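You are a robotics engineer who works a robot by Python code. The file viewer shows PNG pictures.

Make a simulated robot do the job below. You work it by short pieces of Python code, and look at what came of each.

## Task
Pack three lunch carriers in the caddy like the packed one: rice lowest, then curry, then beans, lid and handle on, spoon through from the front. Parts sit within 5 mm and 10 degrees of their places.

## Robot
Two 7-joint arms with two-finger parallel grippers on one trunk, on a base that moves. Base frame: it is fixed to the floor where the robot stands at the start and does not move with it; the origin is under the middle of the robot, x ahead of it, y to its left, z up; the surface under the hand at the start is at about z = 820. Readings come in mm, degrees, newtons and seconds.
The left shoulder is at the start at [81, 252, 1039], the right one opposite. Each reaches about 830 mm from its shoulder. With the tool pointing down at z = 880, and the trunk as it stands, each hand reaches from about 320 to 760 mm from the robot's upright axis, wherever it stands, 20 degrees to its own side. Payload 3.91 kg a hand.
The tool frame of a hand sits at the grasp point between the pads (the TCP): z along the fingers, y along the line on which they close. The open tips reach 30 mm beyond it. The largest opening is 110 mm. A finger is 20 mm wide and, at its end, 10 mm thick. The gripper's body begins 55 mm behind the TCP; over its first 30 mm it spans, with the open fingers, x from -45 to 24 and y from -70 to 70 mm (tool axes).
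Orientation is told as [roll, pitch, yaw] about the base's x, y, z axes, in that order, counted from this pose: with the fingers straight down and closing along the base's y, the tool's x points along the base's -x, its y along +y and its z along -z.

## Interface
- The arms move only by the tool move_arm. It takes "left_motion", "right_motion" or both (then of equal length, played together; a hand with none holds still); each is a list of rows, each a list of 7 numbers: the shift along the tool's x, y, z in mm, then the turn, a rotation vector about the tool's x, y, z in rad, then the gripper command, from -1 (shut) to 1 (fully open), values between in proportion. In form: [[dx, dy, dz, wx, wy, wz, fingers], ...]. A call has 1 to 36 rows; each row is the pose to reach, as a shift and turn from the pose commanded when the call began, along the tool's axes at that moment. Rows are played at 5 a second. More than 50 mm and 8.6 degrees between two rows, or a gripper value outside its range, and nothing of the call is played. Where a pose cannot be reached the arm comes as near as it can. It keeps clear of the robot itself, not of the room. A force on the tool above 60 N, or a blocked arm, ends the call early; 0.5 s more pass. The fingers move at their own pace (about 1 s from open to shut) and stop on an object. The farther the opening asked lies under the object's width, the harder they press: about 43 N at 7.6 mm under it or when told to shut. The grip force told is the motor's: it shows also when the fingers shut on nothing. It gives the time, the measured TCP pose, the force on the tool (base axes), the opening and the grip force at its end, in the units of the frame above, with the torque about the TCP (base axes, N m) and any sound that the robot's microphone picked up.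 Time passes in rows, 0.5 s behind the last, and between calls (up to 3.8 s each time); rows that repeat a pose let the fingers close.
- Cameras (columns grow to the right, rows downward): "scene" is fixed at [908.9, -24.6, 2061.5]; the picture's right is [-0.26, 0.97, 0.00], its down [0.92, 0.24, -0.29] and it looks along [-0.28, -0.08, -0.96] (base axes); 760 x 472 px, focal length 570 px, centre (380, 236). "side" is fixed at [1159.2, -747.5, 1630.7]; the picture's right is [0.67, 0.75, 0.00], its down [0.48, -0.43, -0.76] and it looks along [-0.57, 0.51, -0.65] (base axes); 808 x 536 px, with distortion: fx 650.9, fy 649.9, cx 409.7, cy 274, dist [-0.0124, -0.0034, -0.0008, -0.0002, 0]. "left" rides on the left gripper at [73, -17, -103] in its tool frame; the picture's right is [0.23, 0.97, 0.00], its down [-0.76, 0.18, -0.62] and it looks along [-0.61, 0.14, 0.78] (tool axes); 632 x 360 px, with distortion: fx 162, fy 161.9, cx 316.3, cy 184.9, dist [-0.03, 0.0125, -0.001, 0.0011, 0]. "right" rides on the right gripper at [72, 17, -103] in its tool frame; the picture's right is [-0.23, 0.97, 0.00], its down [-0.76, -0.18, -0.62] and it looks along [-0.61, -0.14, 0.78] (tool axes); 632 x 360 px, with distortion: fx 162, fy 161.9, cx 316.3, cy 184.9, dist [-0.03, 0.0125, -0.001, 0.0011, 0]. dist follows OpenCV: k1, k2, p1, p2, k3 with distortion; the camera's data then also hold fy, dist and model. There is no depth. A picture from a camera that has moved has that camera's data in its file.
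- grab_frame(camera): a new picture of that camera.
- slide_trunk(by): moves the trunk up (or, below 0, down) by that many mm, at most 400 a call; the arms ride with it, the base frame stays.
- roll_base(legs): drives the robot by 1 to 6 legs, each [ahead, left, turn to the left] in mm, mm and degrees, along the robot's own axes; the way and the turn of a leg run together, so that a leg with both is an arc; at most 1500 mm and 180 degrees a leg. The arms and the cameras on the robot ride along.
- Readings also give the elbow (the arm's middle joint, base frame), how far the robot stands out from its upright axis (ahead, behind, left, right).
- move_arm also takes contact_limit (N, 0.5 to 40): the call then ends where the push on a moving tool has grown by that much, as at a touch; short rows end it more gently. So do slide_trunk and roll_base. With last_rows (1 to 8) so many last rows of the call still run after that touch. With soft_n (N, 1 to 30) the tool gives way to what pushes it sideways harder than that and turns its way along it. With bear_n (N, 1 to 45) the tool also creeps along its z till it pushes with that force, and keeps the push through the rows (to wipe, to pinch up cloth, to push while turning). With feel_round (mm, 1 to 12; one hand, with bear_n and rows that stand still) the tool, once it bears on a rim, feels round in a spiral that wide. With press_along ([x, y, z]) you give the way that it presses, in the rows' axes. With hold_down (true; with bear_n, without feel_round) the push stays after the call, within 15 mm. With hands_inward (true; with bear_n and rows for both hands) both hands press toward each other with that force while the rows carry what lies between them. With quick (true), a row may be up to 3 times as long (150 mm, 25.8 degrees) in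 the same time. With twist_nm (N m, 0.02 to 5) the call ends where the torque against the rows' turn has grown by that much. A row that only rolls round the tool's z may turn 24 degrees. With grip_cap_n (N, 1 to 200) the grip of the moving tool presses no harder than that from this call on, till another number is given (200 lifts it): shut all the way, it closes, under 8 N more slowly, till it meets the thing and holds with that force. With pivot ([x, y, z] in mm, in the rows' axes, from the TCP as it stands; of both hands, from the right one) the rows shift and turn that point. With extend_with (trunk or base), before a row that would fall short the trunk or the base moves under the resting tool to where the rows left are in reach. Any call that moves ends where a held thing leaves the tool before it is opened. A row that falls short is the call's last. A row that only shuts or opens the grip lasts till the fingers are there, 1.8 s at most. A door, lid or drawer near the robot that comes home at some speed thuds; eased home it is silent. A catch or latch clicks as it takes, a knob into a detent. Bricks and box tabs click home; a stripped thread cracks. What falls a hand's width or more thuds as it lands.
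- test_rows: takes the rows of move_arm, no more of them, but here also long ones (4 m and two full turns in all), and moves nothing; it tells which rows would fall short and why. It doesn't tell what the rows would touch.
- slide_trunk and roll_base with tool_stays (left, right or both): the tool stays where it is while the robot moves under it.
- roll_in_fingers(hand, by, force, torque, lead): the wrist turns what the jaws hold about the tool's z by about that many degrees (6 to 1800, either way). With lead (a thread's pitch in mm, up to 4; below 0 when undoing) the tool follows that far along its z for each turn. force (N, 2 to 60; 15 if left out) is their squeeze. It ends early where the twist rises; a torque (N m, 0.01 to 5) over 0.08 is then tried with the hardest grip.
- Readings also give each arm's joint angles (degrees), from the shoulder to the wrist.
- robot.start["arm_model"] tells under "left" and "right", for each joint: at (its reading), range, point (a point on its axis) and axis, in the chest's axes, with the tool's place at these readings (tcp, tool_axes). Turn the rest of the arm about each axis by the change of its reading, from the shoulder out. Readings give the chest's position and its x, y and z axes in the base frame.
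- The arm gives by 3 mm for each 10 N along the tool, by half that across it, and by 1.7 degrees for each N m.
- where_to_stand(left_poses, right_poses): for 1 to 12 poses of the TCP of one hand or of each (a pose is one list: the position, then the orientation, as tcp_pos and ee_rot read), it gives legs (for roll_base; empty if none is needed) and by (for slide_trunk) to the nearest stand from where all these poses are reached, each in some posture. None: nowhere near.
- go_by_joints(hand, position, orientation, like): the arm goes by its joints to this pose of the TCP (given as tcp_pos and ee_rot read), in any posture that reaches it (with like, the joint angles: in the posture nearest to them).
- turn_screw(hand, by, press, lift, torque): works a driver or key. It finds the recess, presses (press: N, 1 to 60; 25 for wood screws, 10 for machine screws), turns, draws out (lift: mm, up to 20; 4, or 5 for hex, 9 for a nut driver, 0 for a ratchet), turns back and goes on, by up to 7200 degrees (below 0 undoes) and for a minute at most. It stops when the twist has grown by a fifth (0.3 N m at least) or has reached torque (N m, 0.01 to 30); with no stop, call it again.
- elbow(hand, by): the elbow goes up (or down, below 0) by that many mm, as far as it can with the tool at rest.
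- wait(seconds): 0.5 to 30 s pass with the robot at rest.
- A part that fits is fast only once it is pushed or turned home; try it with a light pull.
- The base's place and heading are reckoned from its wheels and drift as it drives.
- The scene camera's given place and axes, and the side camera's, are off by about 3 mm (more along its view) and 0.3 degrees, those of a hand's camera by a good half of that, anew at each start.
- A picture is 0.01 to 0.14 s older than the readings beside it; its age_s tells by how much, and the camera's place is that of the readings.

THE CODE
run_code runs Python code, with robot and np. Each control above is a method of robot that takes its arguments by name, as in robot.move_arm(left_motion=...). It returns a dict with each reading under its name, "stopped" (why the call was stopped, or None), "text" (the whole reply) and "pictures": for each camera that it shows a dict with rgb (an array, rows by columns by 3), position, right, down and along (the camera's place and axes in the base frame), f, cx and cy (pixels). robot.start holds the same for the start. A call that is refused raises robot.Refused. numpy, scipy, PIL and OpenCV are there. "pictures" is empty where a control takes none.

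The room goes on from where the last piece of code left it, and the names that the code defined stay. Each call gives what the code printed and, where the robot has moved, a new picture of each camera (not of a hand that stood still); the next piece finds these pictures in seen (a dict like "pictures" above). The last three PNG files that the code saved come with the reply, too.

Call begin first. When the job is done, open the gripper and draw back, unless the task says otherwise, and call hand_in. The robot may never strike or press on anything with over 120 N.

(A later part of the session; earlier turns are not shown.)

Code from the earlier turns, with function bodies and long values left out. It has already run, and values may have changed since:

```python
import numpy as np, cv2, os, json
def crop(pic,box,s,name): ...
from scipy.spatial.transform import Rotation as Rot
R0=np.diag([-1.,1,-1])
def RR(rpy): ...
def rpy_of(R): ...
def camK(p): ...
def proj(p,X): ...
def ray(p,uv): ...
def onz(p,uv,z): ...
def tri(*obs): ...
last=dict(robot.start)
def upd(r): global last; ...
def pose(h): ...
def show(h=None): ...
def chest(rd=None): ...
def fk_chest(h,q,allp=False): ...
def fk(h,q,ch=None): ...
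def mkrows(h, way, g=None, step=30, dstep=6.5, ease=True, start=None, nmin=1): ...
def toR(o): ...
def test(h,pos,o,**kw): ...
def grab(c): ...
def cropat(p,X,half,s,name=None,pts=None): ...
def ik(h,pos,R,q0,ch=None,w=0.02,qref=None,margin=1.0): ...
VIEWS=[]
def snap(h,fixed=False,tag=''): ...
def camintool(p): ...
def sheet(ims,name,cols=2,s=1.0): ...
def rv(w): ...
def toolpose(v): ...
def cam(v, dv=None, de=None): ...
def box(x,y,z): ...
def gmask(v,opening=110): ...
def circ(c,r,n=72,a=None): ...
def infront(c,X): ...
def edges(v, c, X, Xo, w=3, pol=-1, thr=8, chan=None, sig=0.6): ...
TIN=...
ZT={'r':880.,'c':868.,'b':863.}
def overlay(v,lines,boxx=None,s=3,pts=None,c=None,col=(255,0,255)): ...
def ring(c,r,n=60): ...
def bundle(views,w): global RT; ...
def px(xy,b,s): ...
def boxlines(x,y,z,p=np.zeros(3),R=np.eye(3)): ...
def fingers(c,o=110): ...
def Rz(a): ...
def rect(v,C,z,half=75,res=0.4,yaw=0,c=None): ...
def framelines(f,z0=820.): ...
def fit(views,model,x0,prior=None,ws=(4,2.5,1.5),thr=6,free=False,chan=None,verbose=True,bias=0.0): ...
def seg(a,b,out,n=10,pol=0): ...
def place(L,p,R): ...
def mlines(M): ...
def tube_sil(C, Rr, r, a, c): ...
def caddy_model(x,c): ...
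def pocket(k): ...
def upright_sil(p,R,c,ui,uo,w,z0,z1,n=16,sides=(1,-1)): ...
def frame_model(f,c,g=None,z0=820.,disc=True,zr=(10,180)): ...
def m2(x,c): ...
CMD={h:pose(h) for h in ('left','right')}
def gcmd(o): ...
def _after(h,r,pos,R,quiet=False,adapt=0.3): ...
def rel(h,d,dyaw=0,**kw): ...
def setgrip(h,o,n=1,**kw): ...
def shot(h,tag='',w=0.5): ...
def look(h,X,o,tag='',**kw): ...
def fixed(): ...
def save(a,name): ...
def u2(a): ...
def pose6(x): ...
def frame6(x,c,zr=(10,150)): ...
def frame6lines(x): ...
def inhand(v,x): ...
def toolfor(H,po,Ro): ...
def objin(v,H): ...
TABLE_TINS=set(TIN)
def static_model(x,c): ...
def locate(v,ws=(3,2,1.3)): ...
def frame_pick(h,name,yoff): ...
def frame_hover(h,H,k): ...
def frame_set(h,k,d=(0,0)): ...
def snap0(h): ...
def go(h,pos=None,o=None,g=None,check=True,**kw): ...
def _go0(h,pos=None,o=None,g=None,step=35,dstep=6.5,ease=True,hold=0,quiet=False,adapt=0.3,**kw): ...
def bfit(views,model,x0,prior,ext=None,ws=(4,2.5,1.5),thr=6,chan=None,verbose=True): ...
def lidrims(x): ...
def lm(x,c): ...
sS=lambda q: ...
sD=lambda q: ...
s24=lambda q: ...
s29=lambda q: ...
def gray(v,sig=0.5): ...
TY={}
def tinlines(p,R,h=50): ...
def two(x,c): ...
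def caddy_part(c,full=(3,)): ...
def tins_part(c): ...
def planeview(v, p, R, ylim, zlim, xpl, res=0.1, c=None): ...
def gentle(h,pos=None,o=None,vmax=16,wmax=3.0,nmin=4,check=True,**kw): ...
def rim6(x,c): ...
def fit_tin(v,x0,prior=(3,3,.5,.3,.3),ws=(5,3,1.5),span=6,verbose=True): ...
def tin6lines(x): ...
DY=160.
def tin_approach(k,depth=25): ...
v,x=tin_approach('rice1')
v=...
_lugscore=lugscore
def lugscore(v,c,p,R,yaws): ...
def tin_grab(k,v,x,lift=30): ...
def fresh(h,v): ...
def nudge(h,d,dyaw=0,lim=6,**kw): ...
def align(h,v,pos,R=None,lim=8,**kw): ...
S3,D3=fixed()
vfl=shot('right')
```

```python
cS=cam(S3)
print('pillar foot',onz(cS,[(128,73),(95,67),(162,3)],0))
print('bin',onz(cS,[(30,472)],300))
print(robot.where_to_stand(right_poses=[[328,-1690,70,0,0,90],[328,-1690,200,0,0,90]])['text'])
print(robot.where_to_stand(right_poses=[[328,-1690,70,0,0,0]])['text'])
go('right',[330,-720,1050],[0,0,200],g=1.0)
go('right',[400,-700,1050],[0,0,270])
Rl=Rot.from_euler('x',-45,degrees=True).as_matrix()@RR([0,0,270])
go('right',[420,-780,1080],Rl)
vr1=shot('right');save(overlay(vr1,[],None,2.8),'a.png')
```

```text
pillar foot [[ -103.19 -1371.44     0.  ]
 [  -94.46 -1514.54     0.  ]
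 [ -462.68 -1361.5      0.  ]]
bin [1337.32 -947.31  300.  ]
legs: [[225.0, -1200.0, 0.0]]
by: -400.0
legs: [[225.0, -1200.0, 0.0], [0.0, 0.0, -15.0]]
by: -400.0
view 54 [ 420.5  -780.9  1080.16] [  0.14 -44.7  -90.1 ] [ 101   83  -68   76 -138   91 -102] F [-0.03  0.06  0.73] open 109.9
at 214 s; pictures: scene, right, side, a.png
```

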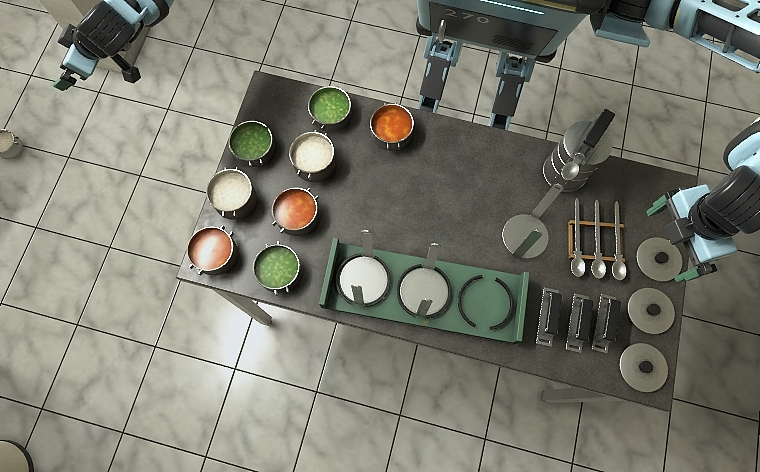

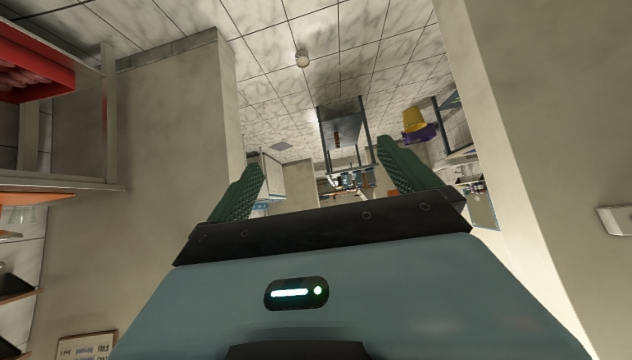

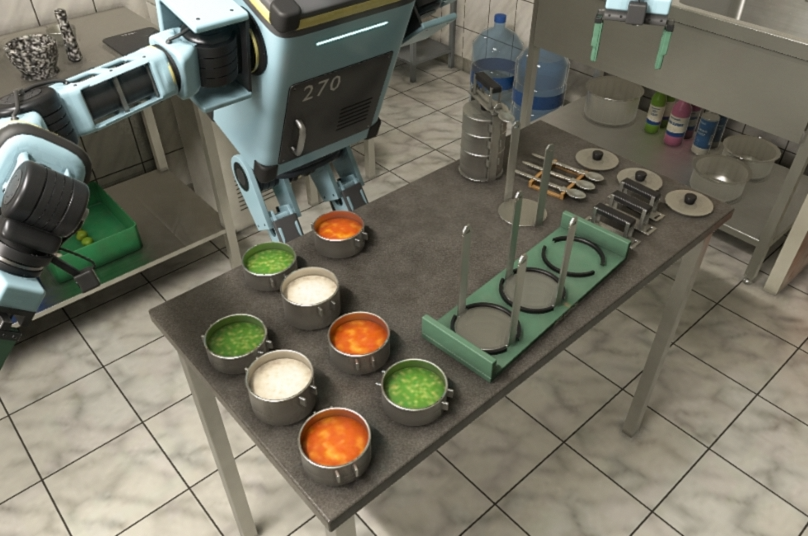

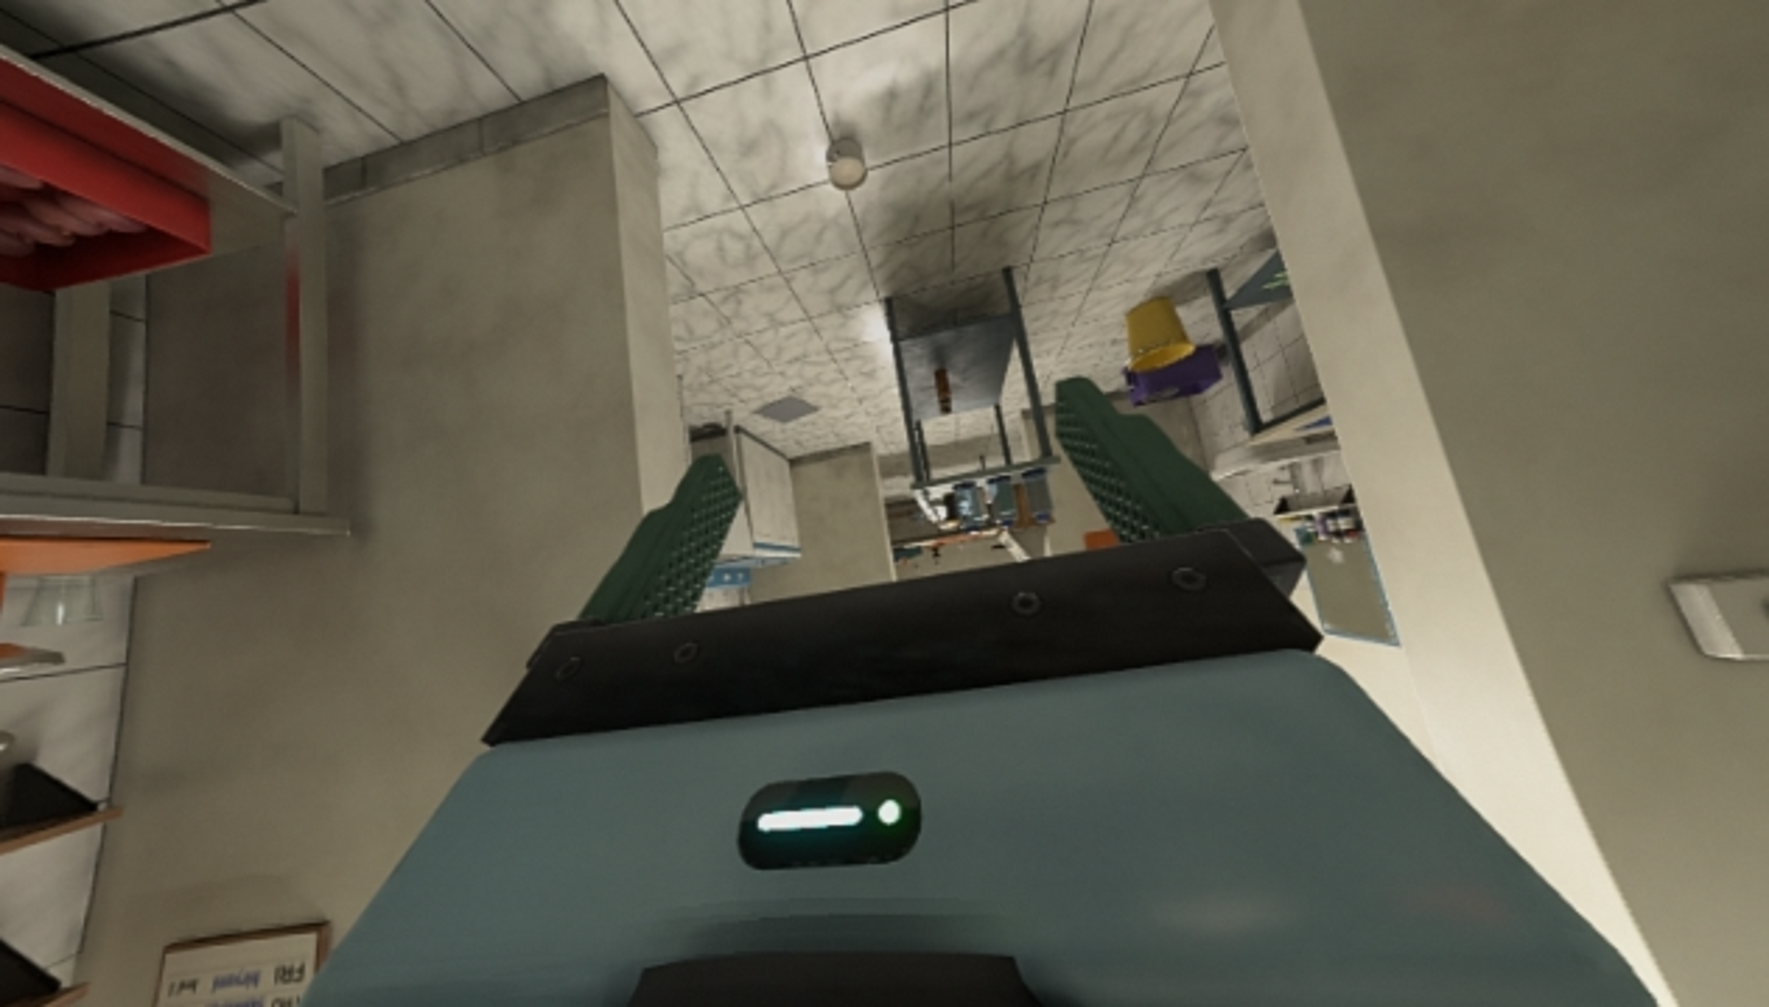

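```python
c54=cam(vr1)
def ony(c,uv,y):
    o,d=ray(c,uv);return o+d*((y-o[1])/d[:,1])[:,None]
q=lambda l:px(l,(0,0),2.8)
print('left jamb foot',onz(c54,q([(605,73),(657,150)]),0))
print('right jamb far edge',ony(c54,q([(1212,0),(1400,640)]),-1515))
print('right jamb near edge',ony(c54,q([(1298,0),(1670,1005)]),-1371))
print('tin',tri((c54,q((847,171))),(cam(S3),px((20,455),(0,90),9))))
print('bench leg',onz(c54,q([(300,120)]),0),'bench top corner',ony(c54,q([(350,525)]),-1300))
print('far table legs',onz(c54,q([(887,298),(1008,268)]),0))
cD=cam(D3)
print('bench',onz(cD,[(205,52),(200,68),(0,160)],880),onz(cD,[(238,268)],0))
print('table legs',onz(cam(S3),[(268,323),(545,397)],0),onz(cam(vfl),px([(718,258),(510,95)],(0,0),2.5),0))
print('feet',onz(cam(vfl),px([(690,403),(655,450)],(0,0),2.5),20))
print('sink legs',onz(cD,[(750,283),(772,292)],0))
sheet([overlay(VIEWS[17],[],None,1.4),overlay(VIEWS[29],[],None,1.4),overlay(VIEWS[3],[],None,1.4),overlay(VIEWS[4],[],None,1.4)],'a.png')
```

```text
left jamb foot [[  -85.47 -1358.21     0.  ]
 [  -92.02 -1527.14     0.  ]]
right jamb far edge [[ 1119.51 -1515.      94.08]
 [ 1106.19 -1515.    1334.09]]
right jamb near edge [[ 1115.82 -1371.     315.27]
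 [ 1104.85 -1371.    1698.79]]
tin (array([  336.02, -1673.75,    68.77]), [7.8, 7.8])
bench leg [ -703.18 -1279.29     0.  ] bench top corner [[ -639.96 -1300.     846.43]]
far table legs [[  347.2  -2331.12     0.  ]
 [  827.02 -2333.87     0.  ]]
bench [[-650.19   57.56  880.  ]
 [-554.92   -9.41  880.  ]
 [-401.79 -586.59  880.  ]] [-734.56   44.49    0.  ]
table legs [[ 729.14 -489.67    0.  ]
 [ 725.18  521.25    0.  ]] [[ 253.63 -514.2     0.  ]
 [ 713.56 -489.16    0.  ]]
feet [[  98.37 -157.17   20.  ]
 [  91.     55.79   20.  ]]
sink legs [[ 641.92 1440.45    0.  ]
 [ 721.67 1452.84   -0.  ]]
at 214 s; pictures: a.png
```

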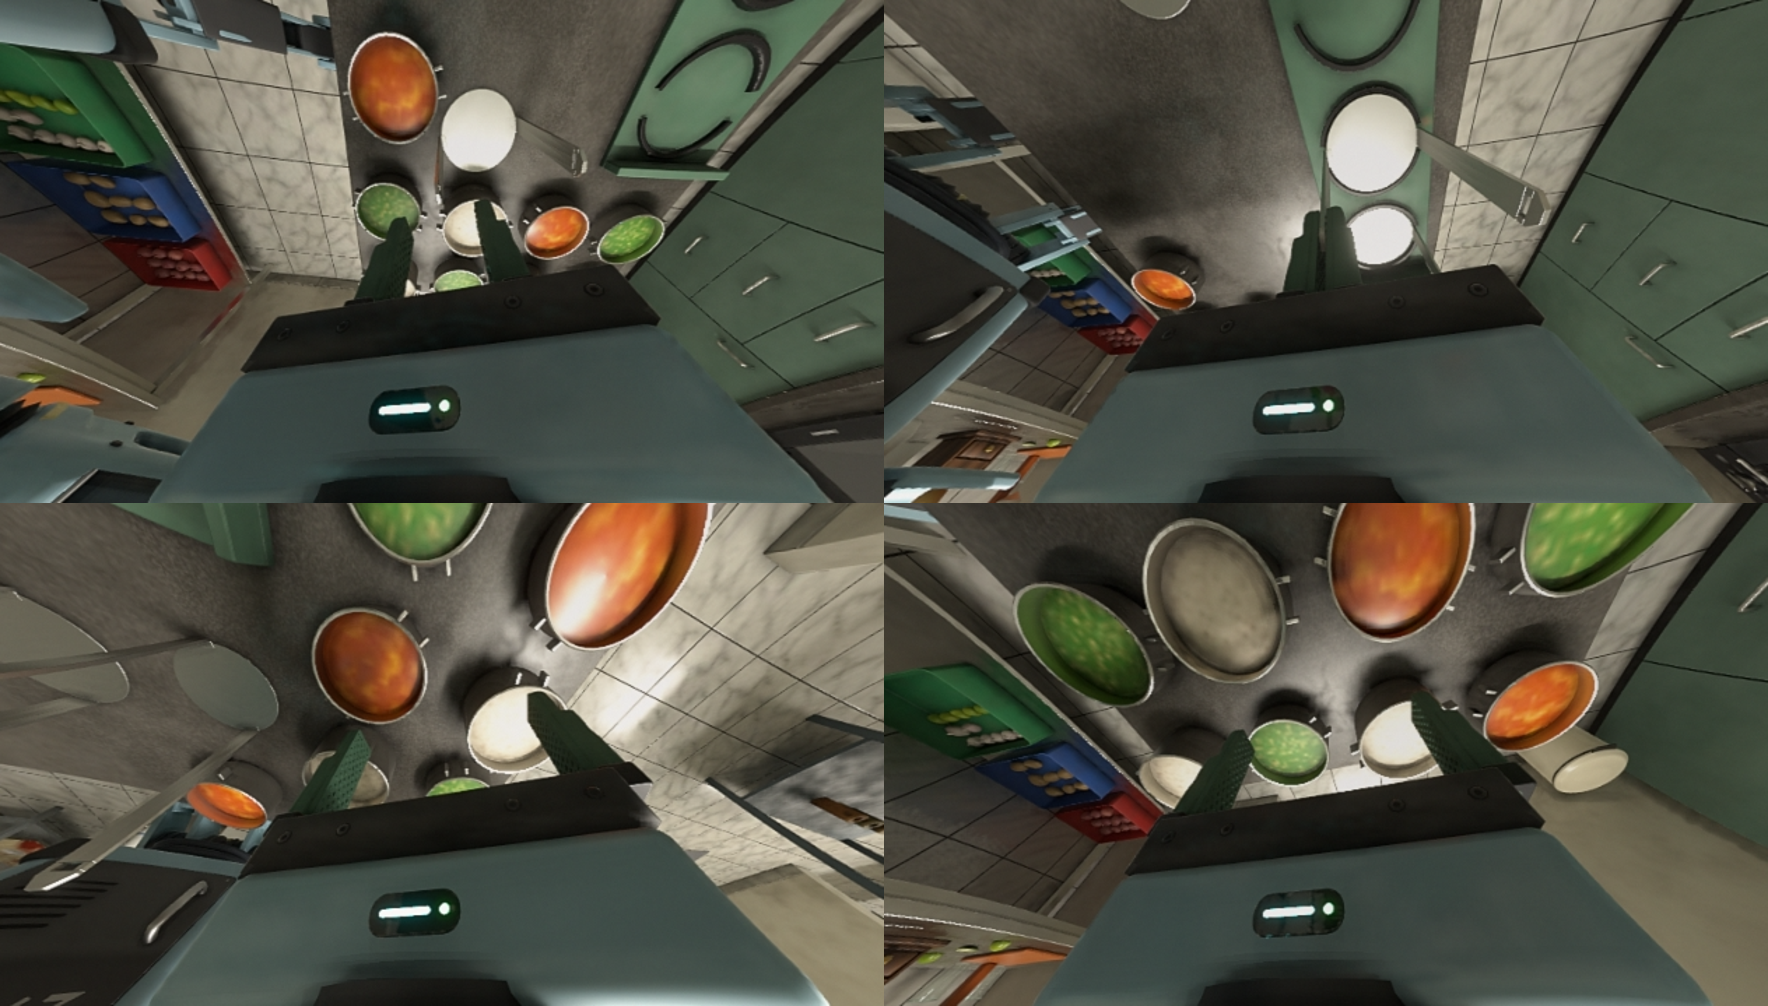

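```python
go('right',[400,-700,1100],[0,0,270])
go('right',[420,-450,1150],[0,0,200])
go('right',[410,-200,1160],[0,0,180])
go('left',[410,200,1160],[0,0,0])
show();print(last['stands out'],last['left_elbow'],last['right_elbow'])
def roll(legs,**kw):
    r=upd(robot.roll_base(legs=legs,**kw))
    for h in ('left','right'): CMD[h]=pose(h)
    print('base',r['robot x, y, heading'],'stopped',r['stopped'],'out',r['stands out'])
    for ln in r['text'].split('\n'):
        if 'sound' in ln.lower() or 'heard' in ln.lower(): print('>>',ln)
    return r
r=roll([[-40,-450,0]])
```

```text
left pos [ 411.2  199.4 1160.5] rot [0.2 0.  0. ] F [ 0.7 -0.2  0.2] T [-0.01, -0.05, -0.04] open 110.0 gf 0.0 q [153, 44, -107, 113, 120, -90, 65]
right pos [ 411.2 -200.8 1158.8] rot [  -0.3    0.  -179.9] F [-0.2  1.   0.2] T [0.0, -0.03, 0.0] open 109.9 gf 0.0 q [133, 46, -83, 114, -68, 104, 71]
[512.0, 280.0, 536.0, 539.0] [254.4, 464.5, 1334.3] [288.6, -472.2, 1268.4]
base [-32.8, -370.6, -0.1] stopped stopped in leg 1: the robot was blocked (the scanner: something stands in the base's way); the commanded pose is now the measured one out [512.0, 280.0, 537.0, 539.0]
at 234 s; pictures: scene, right, left, side
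```

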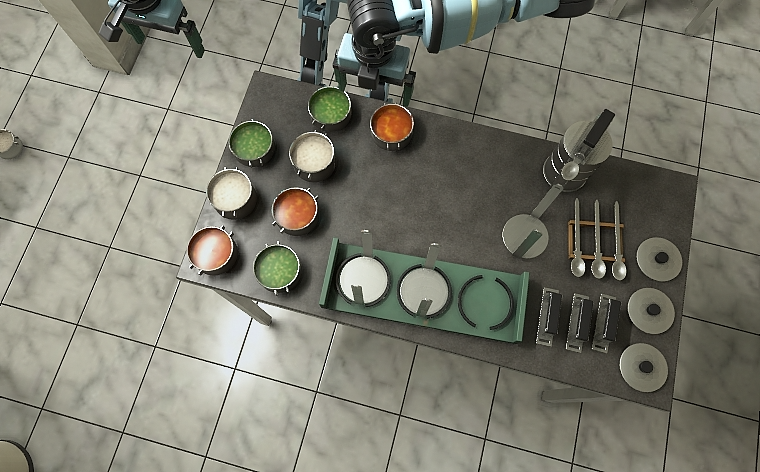

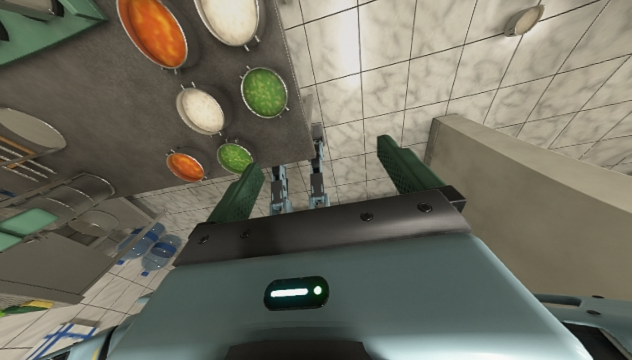

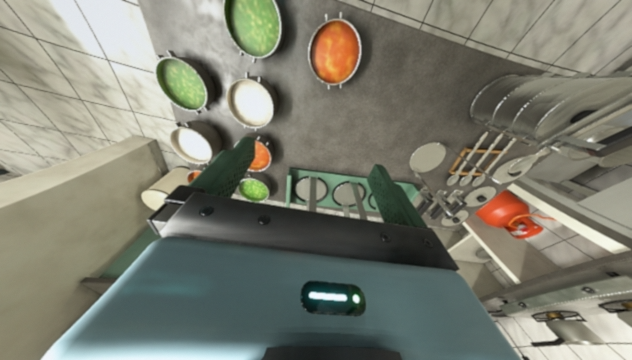

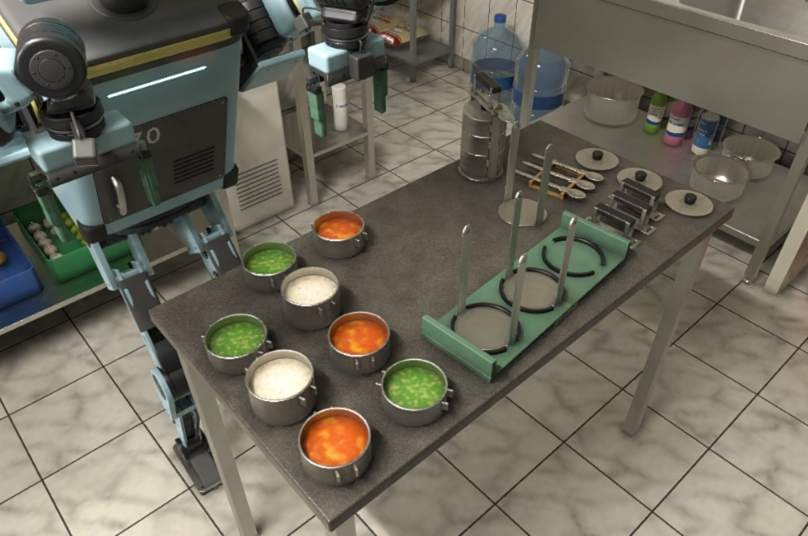

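```python
r=roll([[-90,0,0],[0,-420,0]])
if not r['stopped']: r=roll([[120,-110,0]])
```

```text
base [-122.2, -784.5, -0.6] stopped None out [512.0, 280.0, 536.0, 540.0]
base [-6.2, -893.7, -0.6] stopped None out [512.0, 280.0, 537.0, 538.0]
at 241 s; pictures: scene, right, left, side
```

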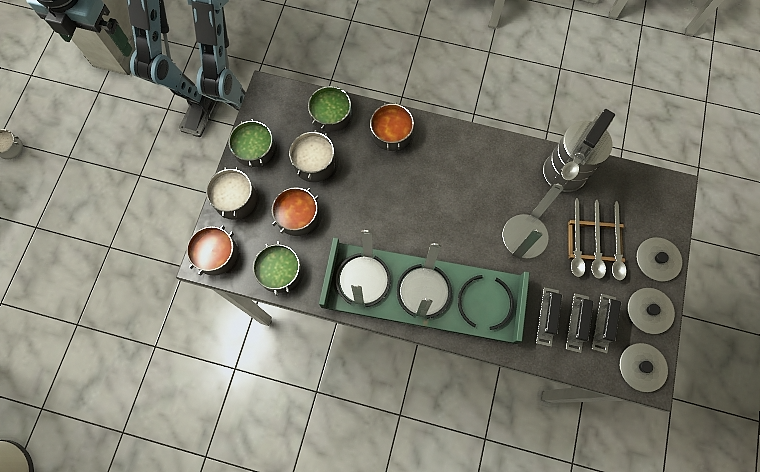

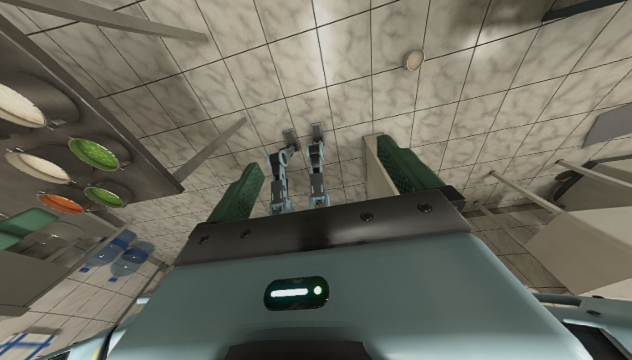

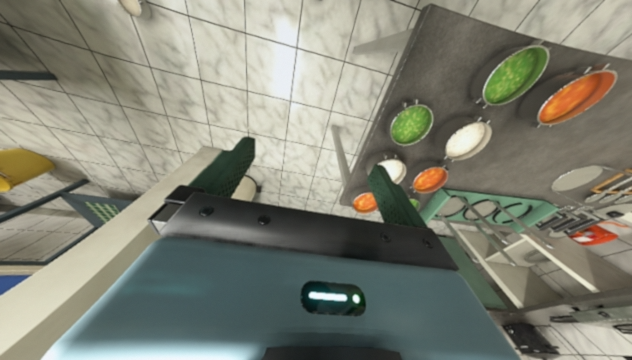

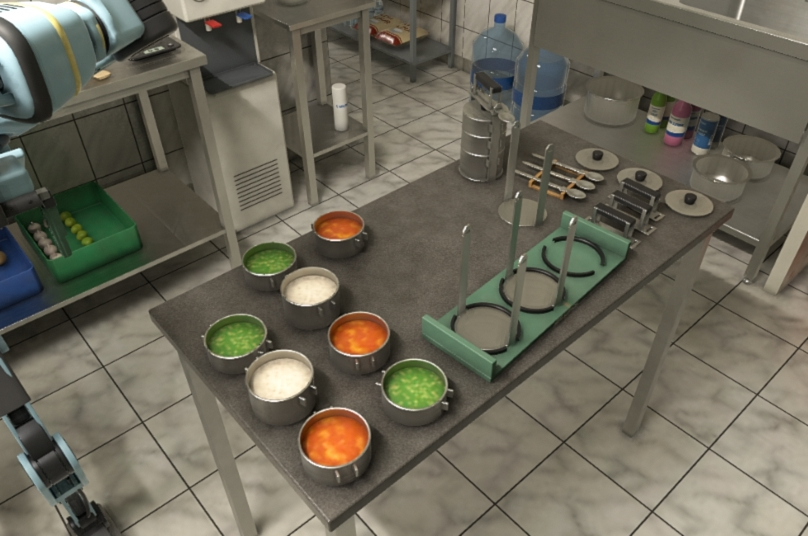

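```python
r=roll([[250,-50,0],[240,-70,0]])
if not r['stopped']: r=roll([[0,0,-89.4]])
if not r['stopped']: r=roll([[215,25,0]])
show()
```

```text
base [475.4, -1012.1, 0.9] stopped None out [513.0, 280.0, 536.0, 539.0]
base [475.1, -1012.9, -90.0] stopped None out [512.0, 280.0, 536.0, 539.0]
base [499.5, -1224.0, -90.8] stopped None out [513.0, 280.0, 537.0, 539.0]
left pos [  696.7 -1640.7  1160.3] rot [  0.1   0.1 -90.6] F [-0.4  0.3 -0.9] T [-0.04, -0.03, -0.02] open 110.0 gf 0.0 q [153, 45, -107, 113, 120, -90, 64]
right pos [  297.7 -1636.8  1158.9] rot [-0.3 -0.1 89.6] F [ 0.   0.  -0.1] T [-0.01, 0.0, -0.02] open 109.9 gf 0.1 q [133, 46, -83, 114, -68, 103, 71]
at 250 s; pictures: scene, right, left, side
```

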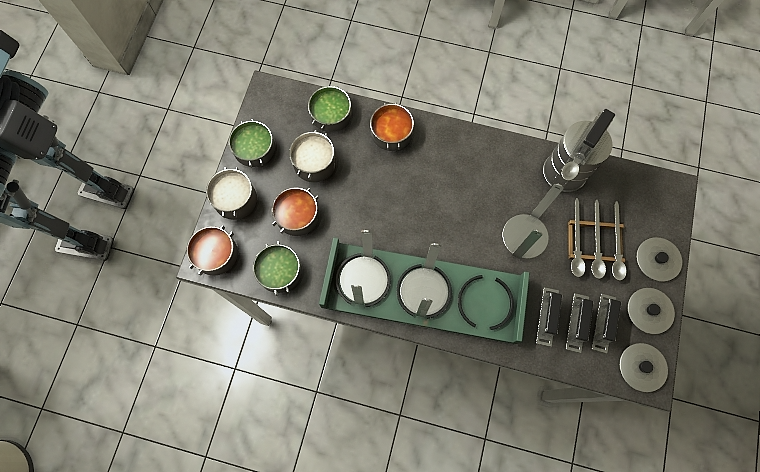

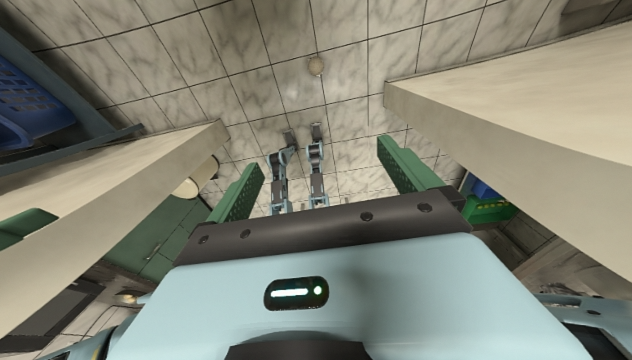

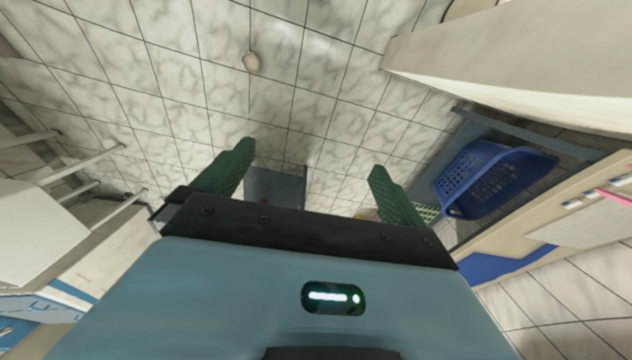

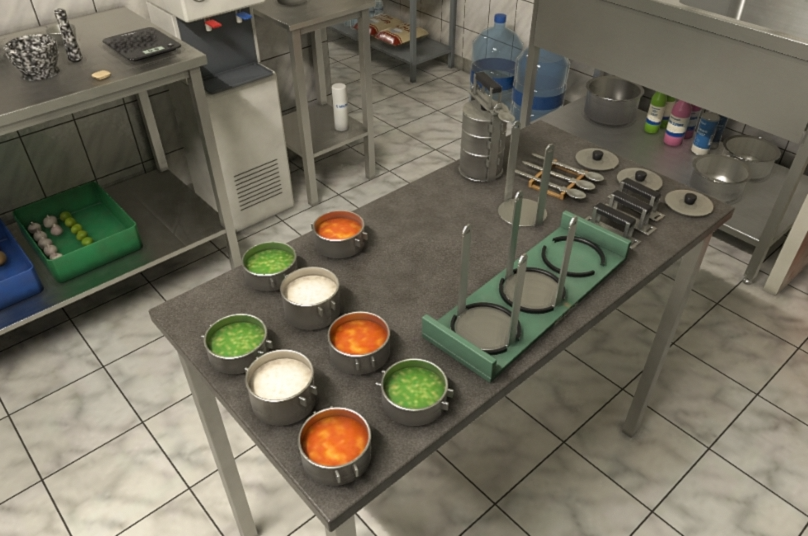

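```python
vd=shot('right');ve=shot('left');c=cam(vd)
print('jambs',onz(c,[(386,82),(384,108),(222,120),(230,140)],0))
print('tin',tri((c,(316,66.5)),(cam(ve),(250,62))))
for h,y in (('right',310),('left',690)):
    go(h,[y,-1690,1090]);print(h,last[h+'_elbow'],last['stands out'])
for h,y in (('right',320),('left',680)):
    go(h,[y,-1730,950]);print(h,last[h+'_elbow'],last['stands out'])
show()
```

```text
view 55 [  297.96 -1636.4   1159.51] [-0.24 -0.1  89.64] [133  46 -83 114 -68 103  71] F [ 0.06 -0.09  0.22] open 109.9
view 56 [  696.35 -1639.93  1160.06] [  0.09   0.11 -90.61] [ 153   45 -107  113  120  -90   64] F [0.44 0.21 0.29] open 110.0
jambs [[ -139.31 -1478.46     0.  ]
 [ -128.63 -1314.64     0.  ]
 [ 1070.71 -1516.76     0.  ]
 [ 1099.09 -1358.47     0.  ]]
tin (array([  294.19, -1668.38,    40.25]), [1.2, 1.2])
right [41.4, -1538.1, 1232.6] [565.0, 280.0, 536.0, 518.0]
left [948.1, -1519.8, 1303.2] [565.0, 280.0, 523.0, 519.0]
right [63.3, -1554.9, 1168.1] [605.0, 280.0, 523.0, 502.0]
left [919.2, -1564.1, 1238.3] [605.0, 280.0, 499.0, 502.0]
left pos [  680.8 -1730.9   950.2] rot [  0.2   0.2 -90.6] F [ 0.1 -0.3 -0.1] T [0.01, -0.01, 0.02] open 110.0 gf 0.1 q [129, 35, -118, 101, 100, -70, 60]
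right pos [  318.5 -1730.4   950.6] rot [-0.3 -0.1 89.6] F [0.4 0.5 0.5] T [-0.01, -0.03, 0.0] open 109.9 gf 0.0 q [112, 38, -95, 100, -91, 85, 62]
at 258 s; pictures: scene, right, left, side
```

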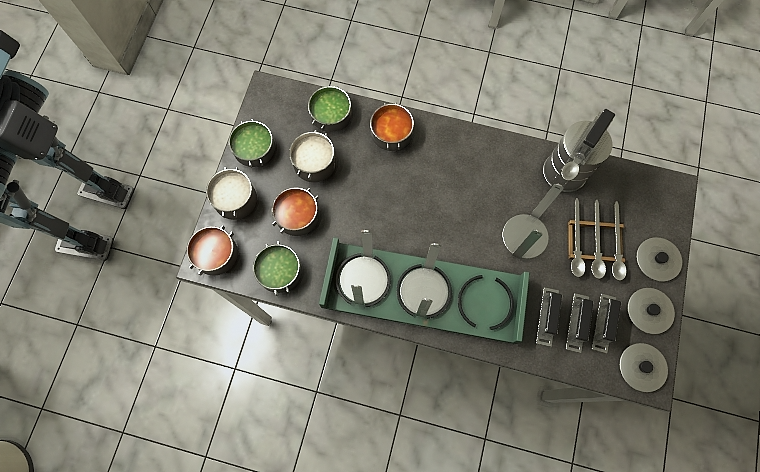

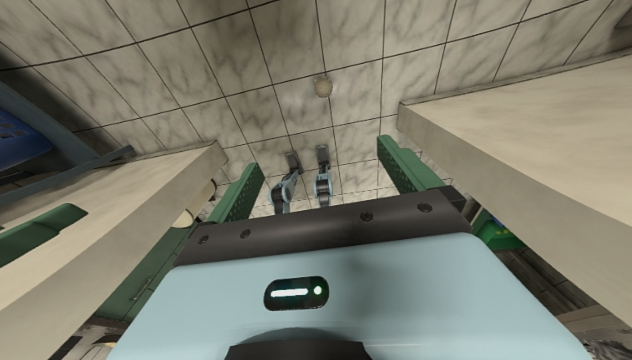

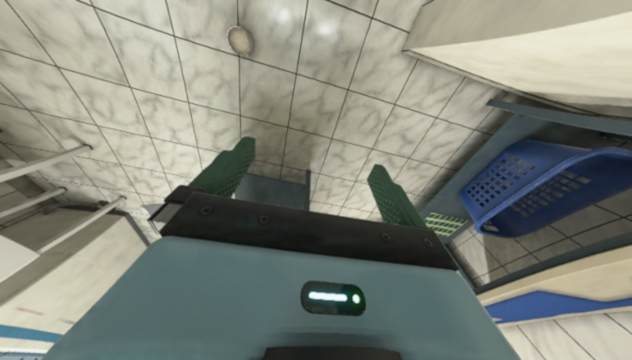

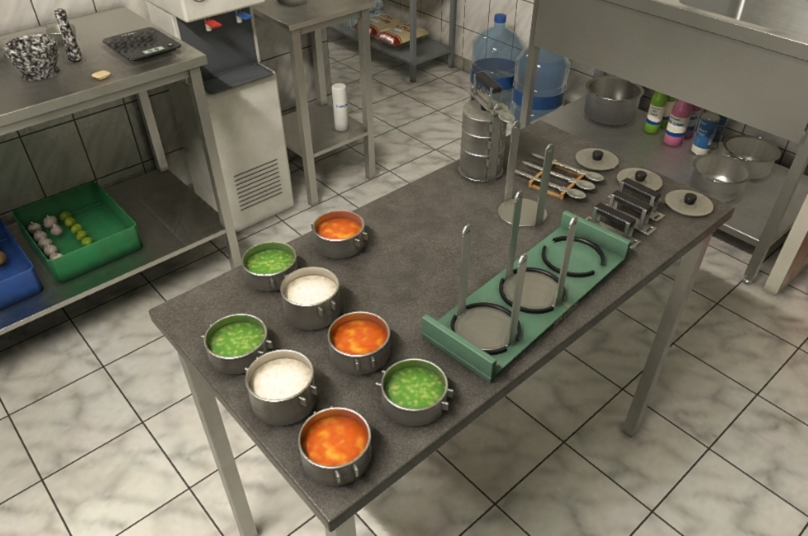

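```python
def trunk(by,**kw):
    r=upd(robot.slide_trunk(by=by,**kw))
    for h in ('left','right'): CMD[h]=pose(h)
    print('trunk',r['trunk travel left (down, up)'],'chest',r['chest position'],r['chest axes'][0],'out',r['stands out'],r['stopped'],r['left_tcp_pos'],r['right_tcp_pos'])
    return r
for i in range(4):
    d=max(-130,last['trunk travel left (down, up)'][0])
    if d>-5: break
    r=trunk(d)
    if r['stopped'] or r['stands out'][2]>545 or r['stands out'][3]>590: break
print(test('right',[294,-1668,69],[0,0,90]))
show()
```

```text
trunk [-304.0, 210.0] chest [500.6, -1290.5, 1054.1] [-0.0081, -0.8351, -0.55] out [606.0, 315.0, 517.0, 511.0] None [680.1, -1726.7, 820.7] [319.0, -1729.3, 821.1]
trunk [-174.0, 340.0] chest [500.0, -1318.6, 926.1] [-0.0073, -0.7608, -0.649] out [605.0, 324.0, 503.0, 511.0] None [679.9, -1728.4, 691.2] [319.4, -1729.4, 690.3]
trunk [-44.0, 470.0] chest [499.1, -1361.4, 790.3] [-0.0065, -0.6791, -0.734] out [606.0, 314.0, 518.0, 513.0] None [679.2, -1728.5, 560.9] [318.6, -1730.2, 560.9]
trunk [0.0, 514.0] chest [500.5, -1368.2, 757.0] [-0.0065, -0.6747, -0.7381] out [605.0, 308.0, 519.0, 514.0] None [680.0, -1729.4, 516.9] [319.6, -1729.7, 517.4]
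every row is in reach
left pos [  680.  -1729.4   516.9] rot [  0.    0.2 -90.5] F [ 0.7 -0.4 -0.2] T [-0.02, -0.03, 0.02] open 110.0 gf 0.1 q [99, 39, -52, 124, 71, -115, 71]
right pos [  319.6 -1729.7   517.4] rot [-0.5 -0.1 89.6] F [ 0.5 -0.2  0.3] T [-0.03, -0.01, -0.04] open 109.9 gf 0.1 q [100, 38, -52, 123, -110, 115, 71]
at 266 s; pictures: scene, right, left, side
```

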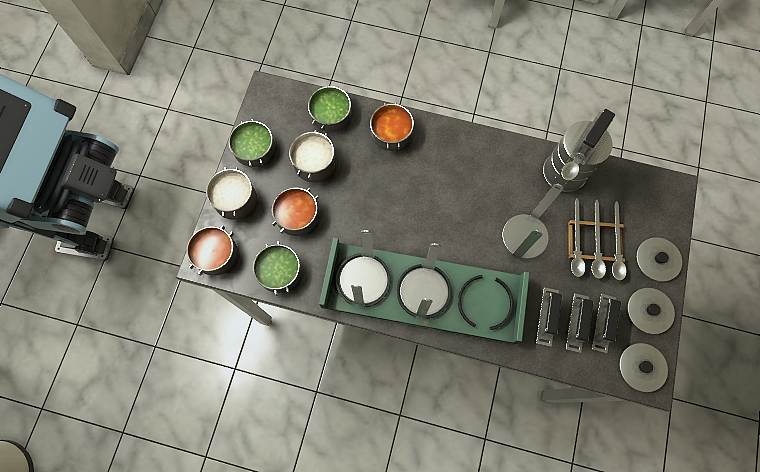

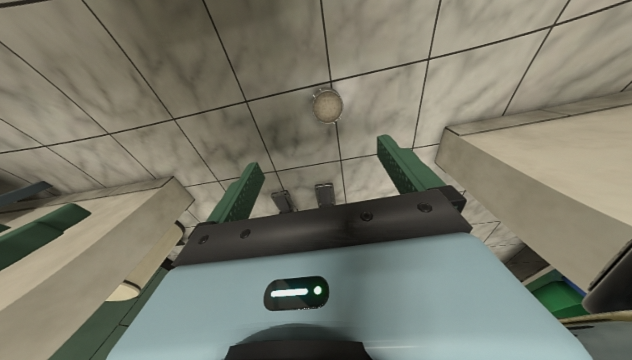

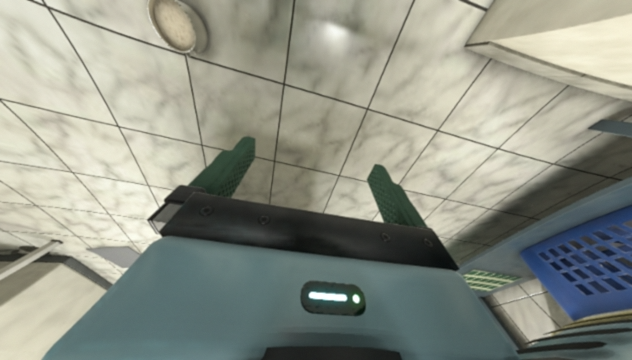

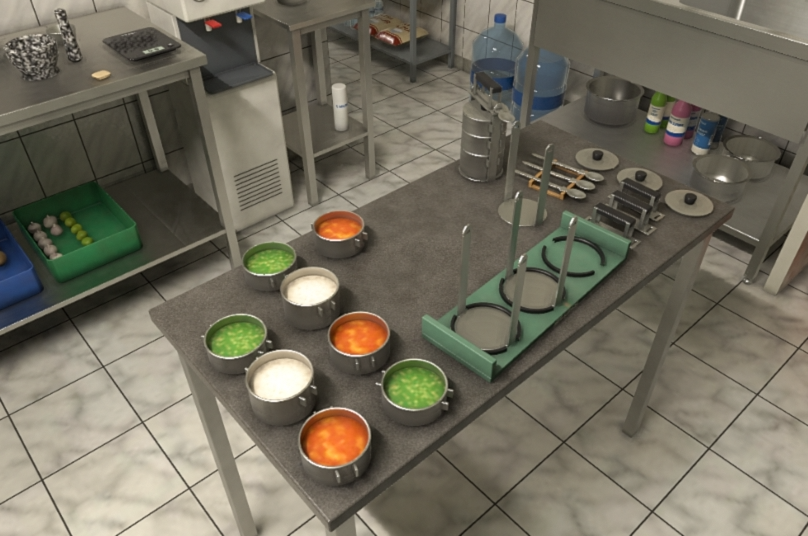

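```python
g0=onz(cam(shot('right')),(327.5,106),64);print(g0)
go('right',[g0[0],g0[1]-10,350],[0,0,90]);print(last['stands out'])
vt=look('right',[g0[0],g0[1],200],[0,0,90])
xt=fit([vt],rim6,[g0[0],g0[1],64,0,0],prior=(8,8,4,1,1),ws=(8,5,3,1.5),thr=8,chan=[.2,.3,.5])
save(overlay(vt,[ring(xt[:3],50)],(220,30,420,200),6),'a.png')
```

```text
view 57 [  320.17 -1729.29   516.37] [-0.45 -0.14 89.6 ] [  99   38  -52  123 -110  115   71] F [-0.29 -0.07  0.56] open 109.9
[  298.92 -1675.44    64.  ]
[563.0, 309.0, 519.0, 547.0]
view 58 [  299.29 -1675.18   199.14] [ 0.33 -0.09 90.01] [  80   40  -79   98 -139   71   63] F [ 0.12  0.31 -0.15] open 109.9
fit [  300.45 -1670.26    63.27     0.34    -0.21] sd [0.31 0.27 1.03 0.86 0.81] n 63 q 0.07
at 271 s; pictures: scene, right, side, a.png
```

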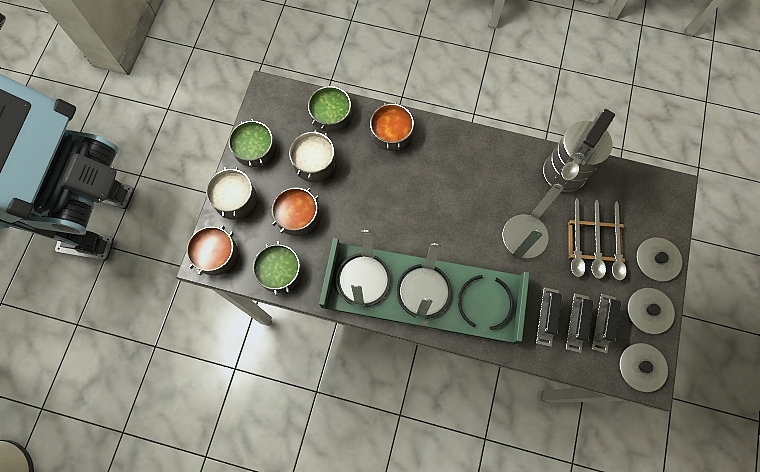

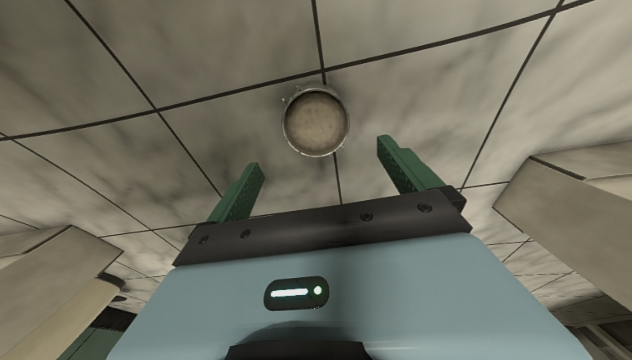

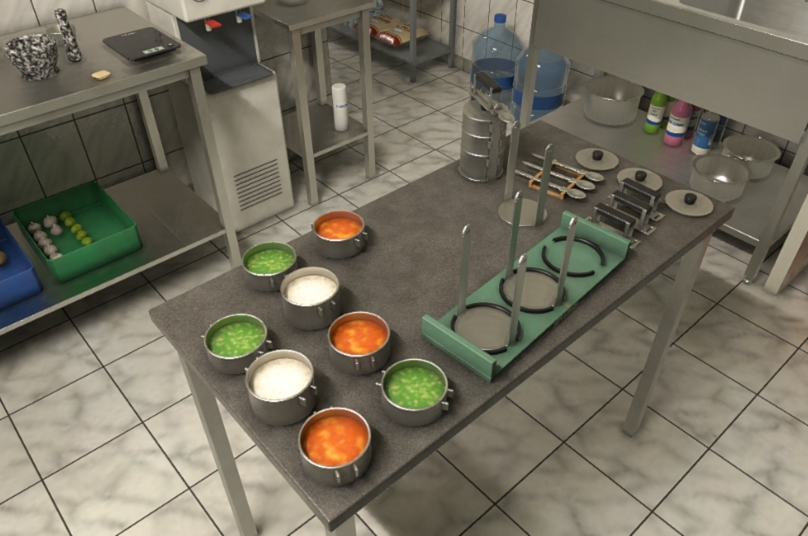

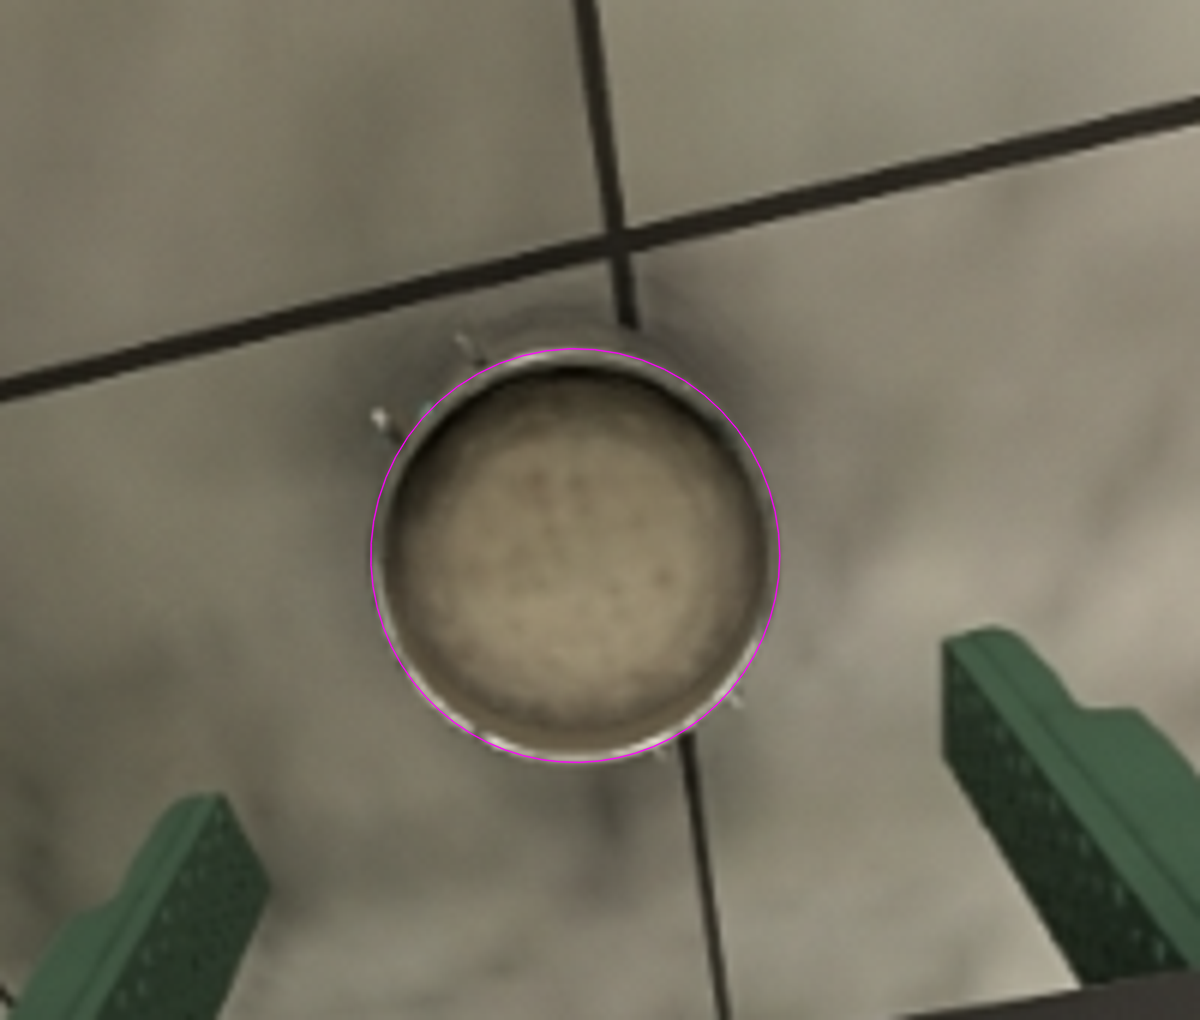

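```python
E=onz(cam(vt),px([(378,415),(462,340),(738,700),(660,752)],(220,30),6),xt[2]-8)
dd=E[:2].mean(0)-E[2:].mean(0);ly=np.degrees(np.arctan2(dd[1],dd[0]));print(E,ly)
align('right',vt,[xt[0],xt[1],xt[2]+60],[0,0,ly+DY],step=15)
vt=shot('right');xt=fit_tin(vt,[xt[0],xt[1],xt[2],0,0,ly],prior=(3,3,1.5,.3,.3))
assert fit_tin.n>35
align('right',vt,[xt[0],xt[1],xt[2]+36],[0,0,ly+DY],step=10)
vt=shot('right');xt=fit_tin(vt,[xt[0],xt[1],xt[2],0,0,ly],prior=(3,3,1.5,.3,.3))
assert fit_tin.n>35
align('right',vt,[xt[0],xt[1],xt[2]+36]);r=rel('right',[0,0,-31],step=5,ease=False,contact_limit=4)
vt=shot('right');xt=fit_tin(vt,[xt[0],xt[1],xt[2],0,0,ly],prior=(3,3,.7,.3,.3));print('tool - tin',cam(vt)['tool'][0]-xt[:3])
save(overlay(vt,tin6lines(xt),(170,30,470,260),3),'a.png')
```

```text
[[  336.48 -1715.37    55.27]
 [  313.17 -1725.26    55.27]
 [  264.88 -1625.64    55.27]
 [  288.61 -1614.88    55.27]] -64.3332540557203
align by [  1.16   4.92 -75.87] [-0.07 -0.33  5.66]
Traceback (most recent call last):
  File "code50", line 4, in <module>
    align('right',vt,[xt[0],xt[1],xt[2]+60],[0,0,ly+DY],step=15)
    ~~~~~^^^^^^^^^^^^^^^^^^^^^^^^^^^^^^^^^^^^^^^^^^^^^^^^^^^^^^^
  File "code41", line 12, in align
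    assert np.linalg.norm(d[:2])<=lim and np.linalg.norm(w)<5,'correction too large'
           ^^^^^^^^^^^^^^^^^^^^^^^^^^^^^^^^^^^^^^^^^^^^^^^^^^
AssertionError: correction too large
at 271 s; pictures: none, as the robot has not moved
```

```python
vt=look('right',[xt[0],xt[1],xt[2]+60],[0,0,ly+DY],step=15)
xt=fit_tin(vt,[xt[0],xt[1],xt[2],0,0,ly],prior=(3,3,1.5,.3,.3))
assert fit_tin.n>35
align('right',vt,[xt[0],xt[1],xt[2]+36],[0,0,ly+DY],step=10)
vt=shot('right');xt=fit_tin(vt,[xt[0],xt[1],xt[2],0,0,ly],prior=(3,3,1.5,.3,.3))
assert fit_tin.n>35
align('right',vt,[xt[0],xt[1],xt[2]+36]);r=rel('right',[0,0,-31],step=5,ease=False,contact_limit=4)
vt=shot('right');xt=fit_tin(vt,[xt[0],xt[1],xt[2],0,0,ly],prior=(3,3,.7,.3,.3));print('tool - tin',cam(vt)['tool'][0]-xt[:3])
save(overlay(vt,tin6lines(xt),(170,30,470,260),3),'a.png')
```

```text
view 59 [  301.07 -1671.57   123.1 ] [ 0.24  0.01 95.51] [  77   33  -83   82 -141   60   55] F [-0.02 -0.17 -0.14] open 109.9
tin [  300.87 -1670.8     62.75     0.01     0.05] n 52 q 0.06 yaw -64.1 score [26. 31.  8. -3.] [-64.43 -64.03 -64.03 -58.33]
align by [ -0.2    0.78 -24.34] [ 0.03 -0.24  0.16]
view 60 [  300.51 -1668.96    98.61] [-0.33 -0.13 95.51] [  76   30  -83   76 -140   56   52] F [ 0.04 -0.06  0.56] open 109.9
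tin [  301.47 -1669.39    63.39     0.06     0.03] n 44 q 0.05 yaw -64.5 score [15. 18. -1.  1.] [-64.53 -64.33 -67.13 -65.43]
align by [ 0.97 -0.44  0.78] [0. 0. 0.]
view 61 [  301.33 -1669.87    68.75] [-0.31 -0.15 95.5 ] [  75   26  -83   67 -140   51   49] F [-0.11 -0.06  0.01] open 109.9
tin [  301.   -1669.58    63.1     -0.04     0.06] n 21 q 0.06 yaw -64.5 score [12. 21.  0.  0.] [-64.63 -64.43 -70.33 -70.33]
tool - tin [ 0.33 -0.29  5.65]
at 278 s; pictures: scene, right, side, a.png
```

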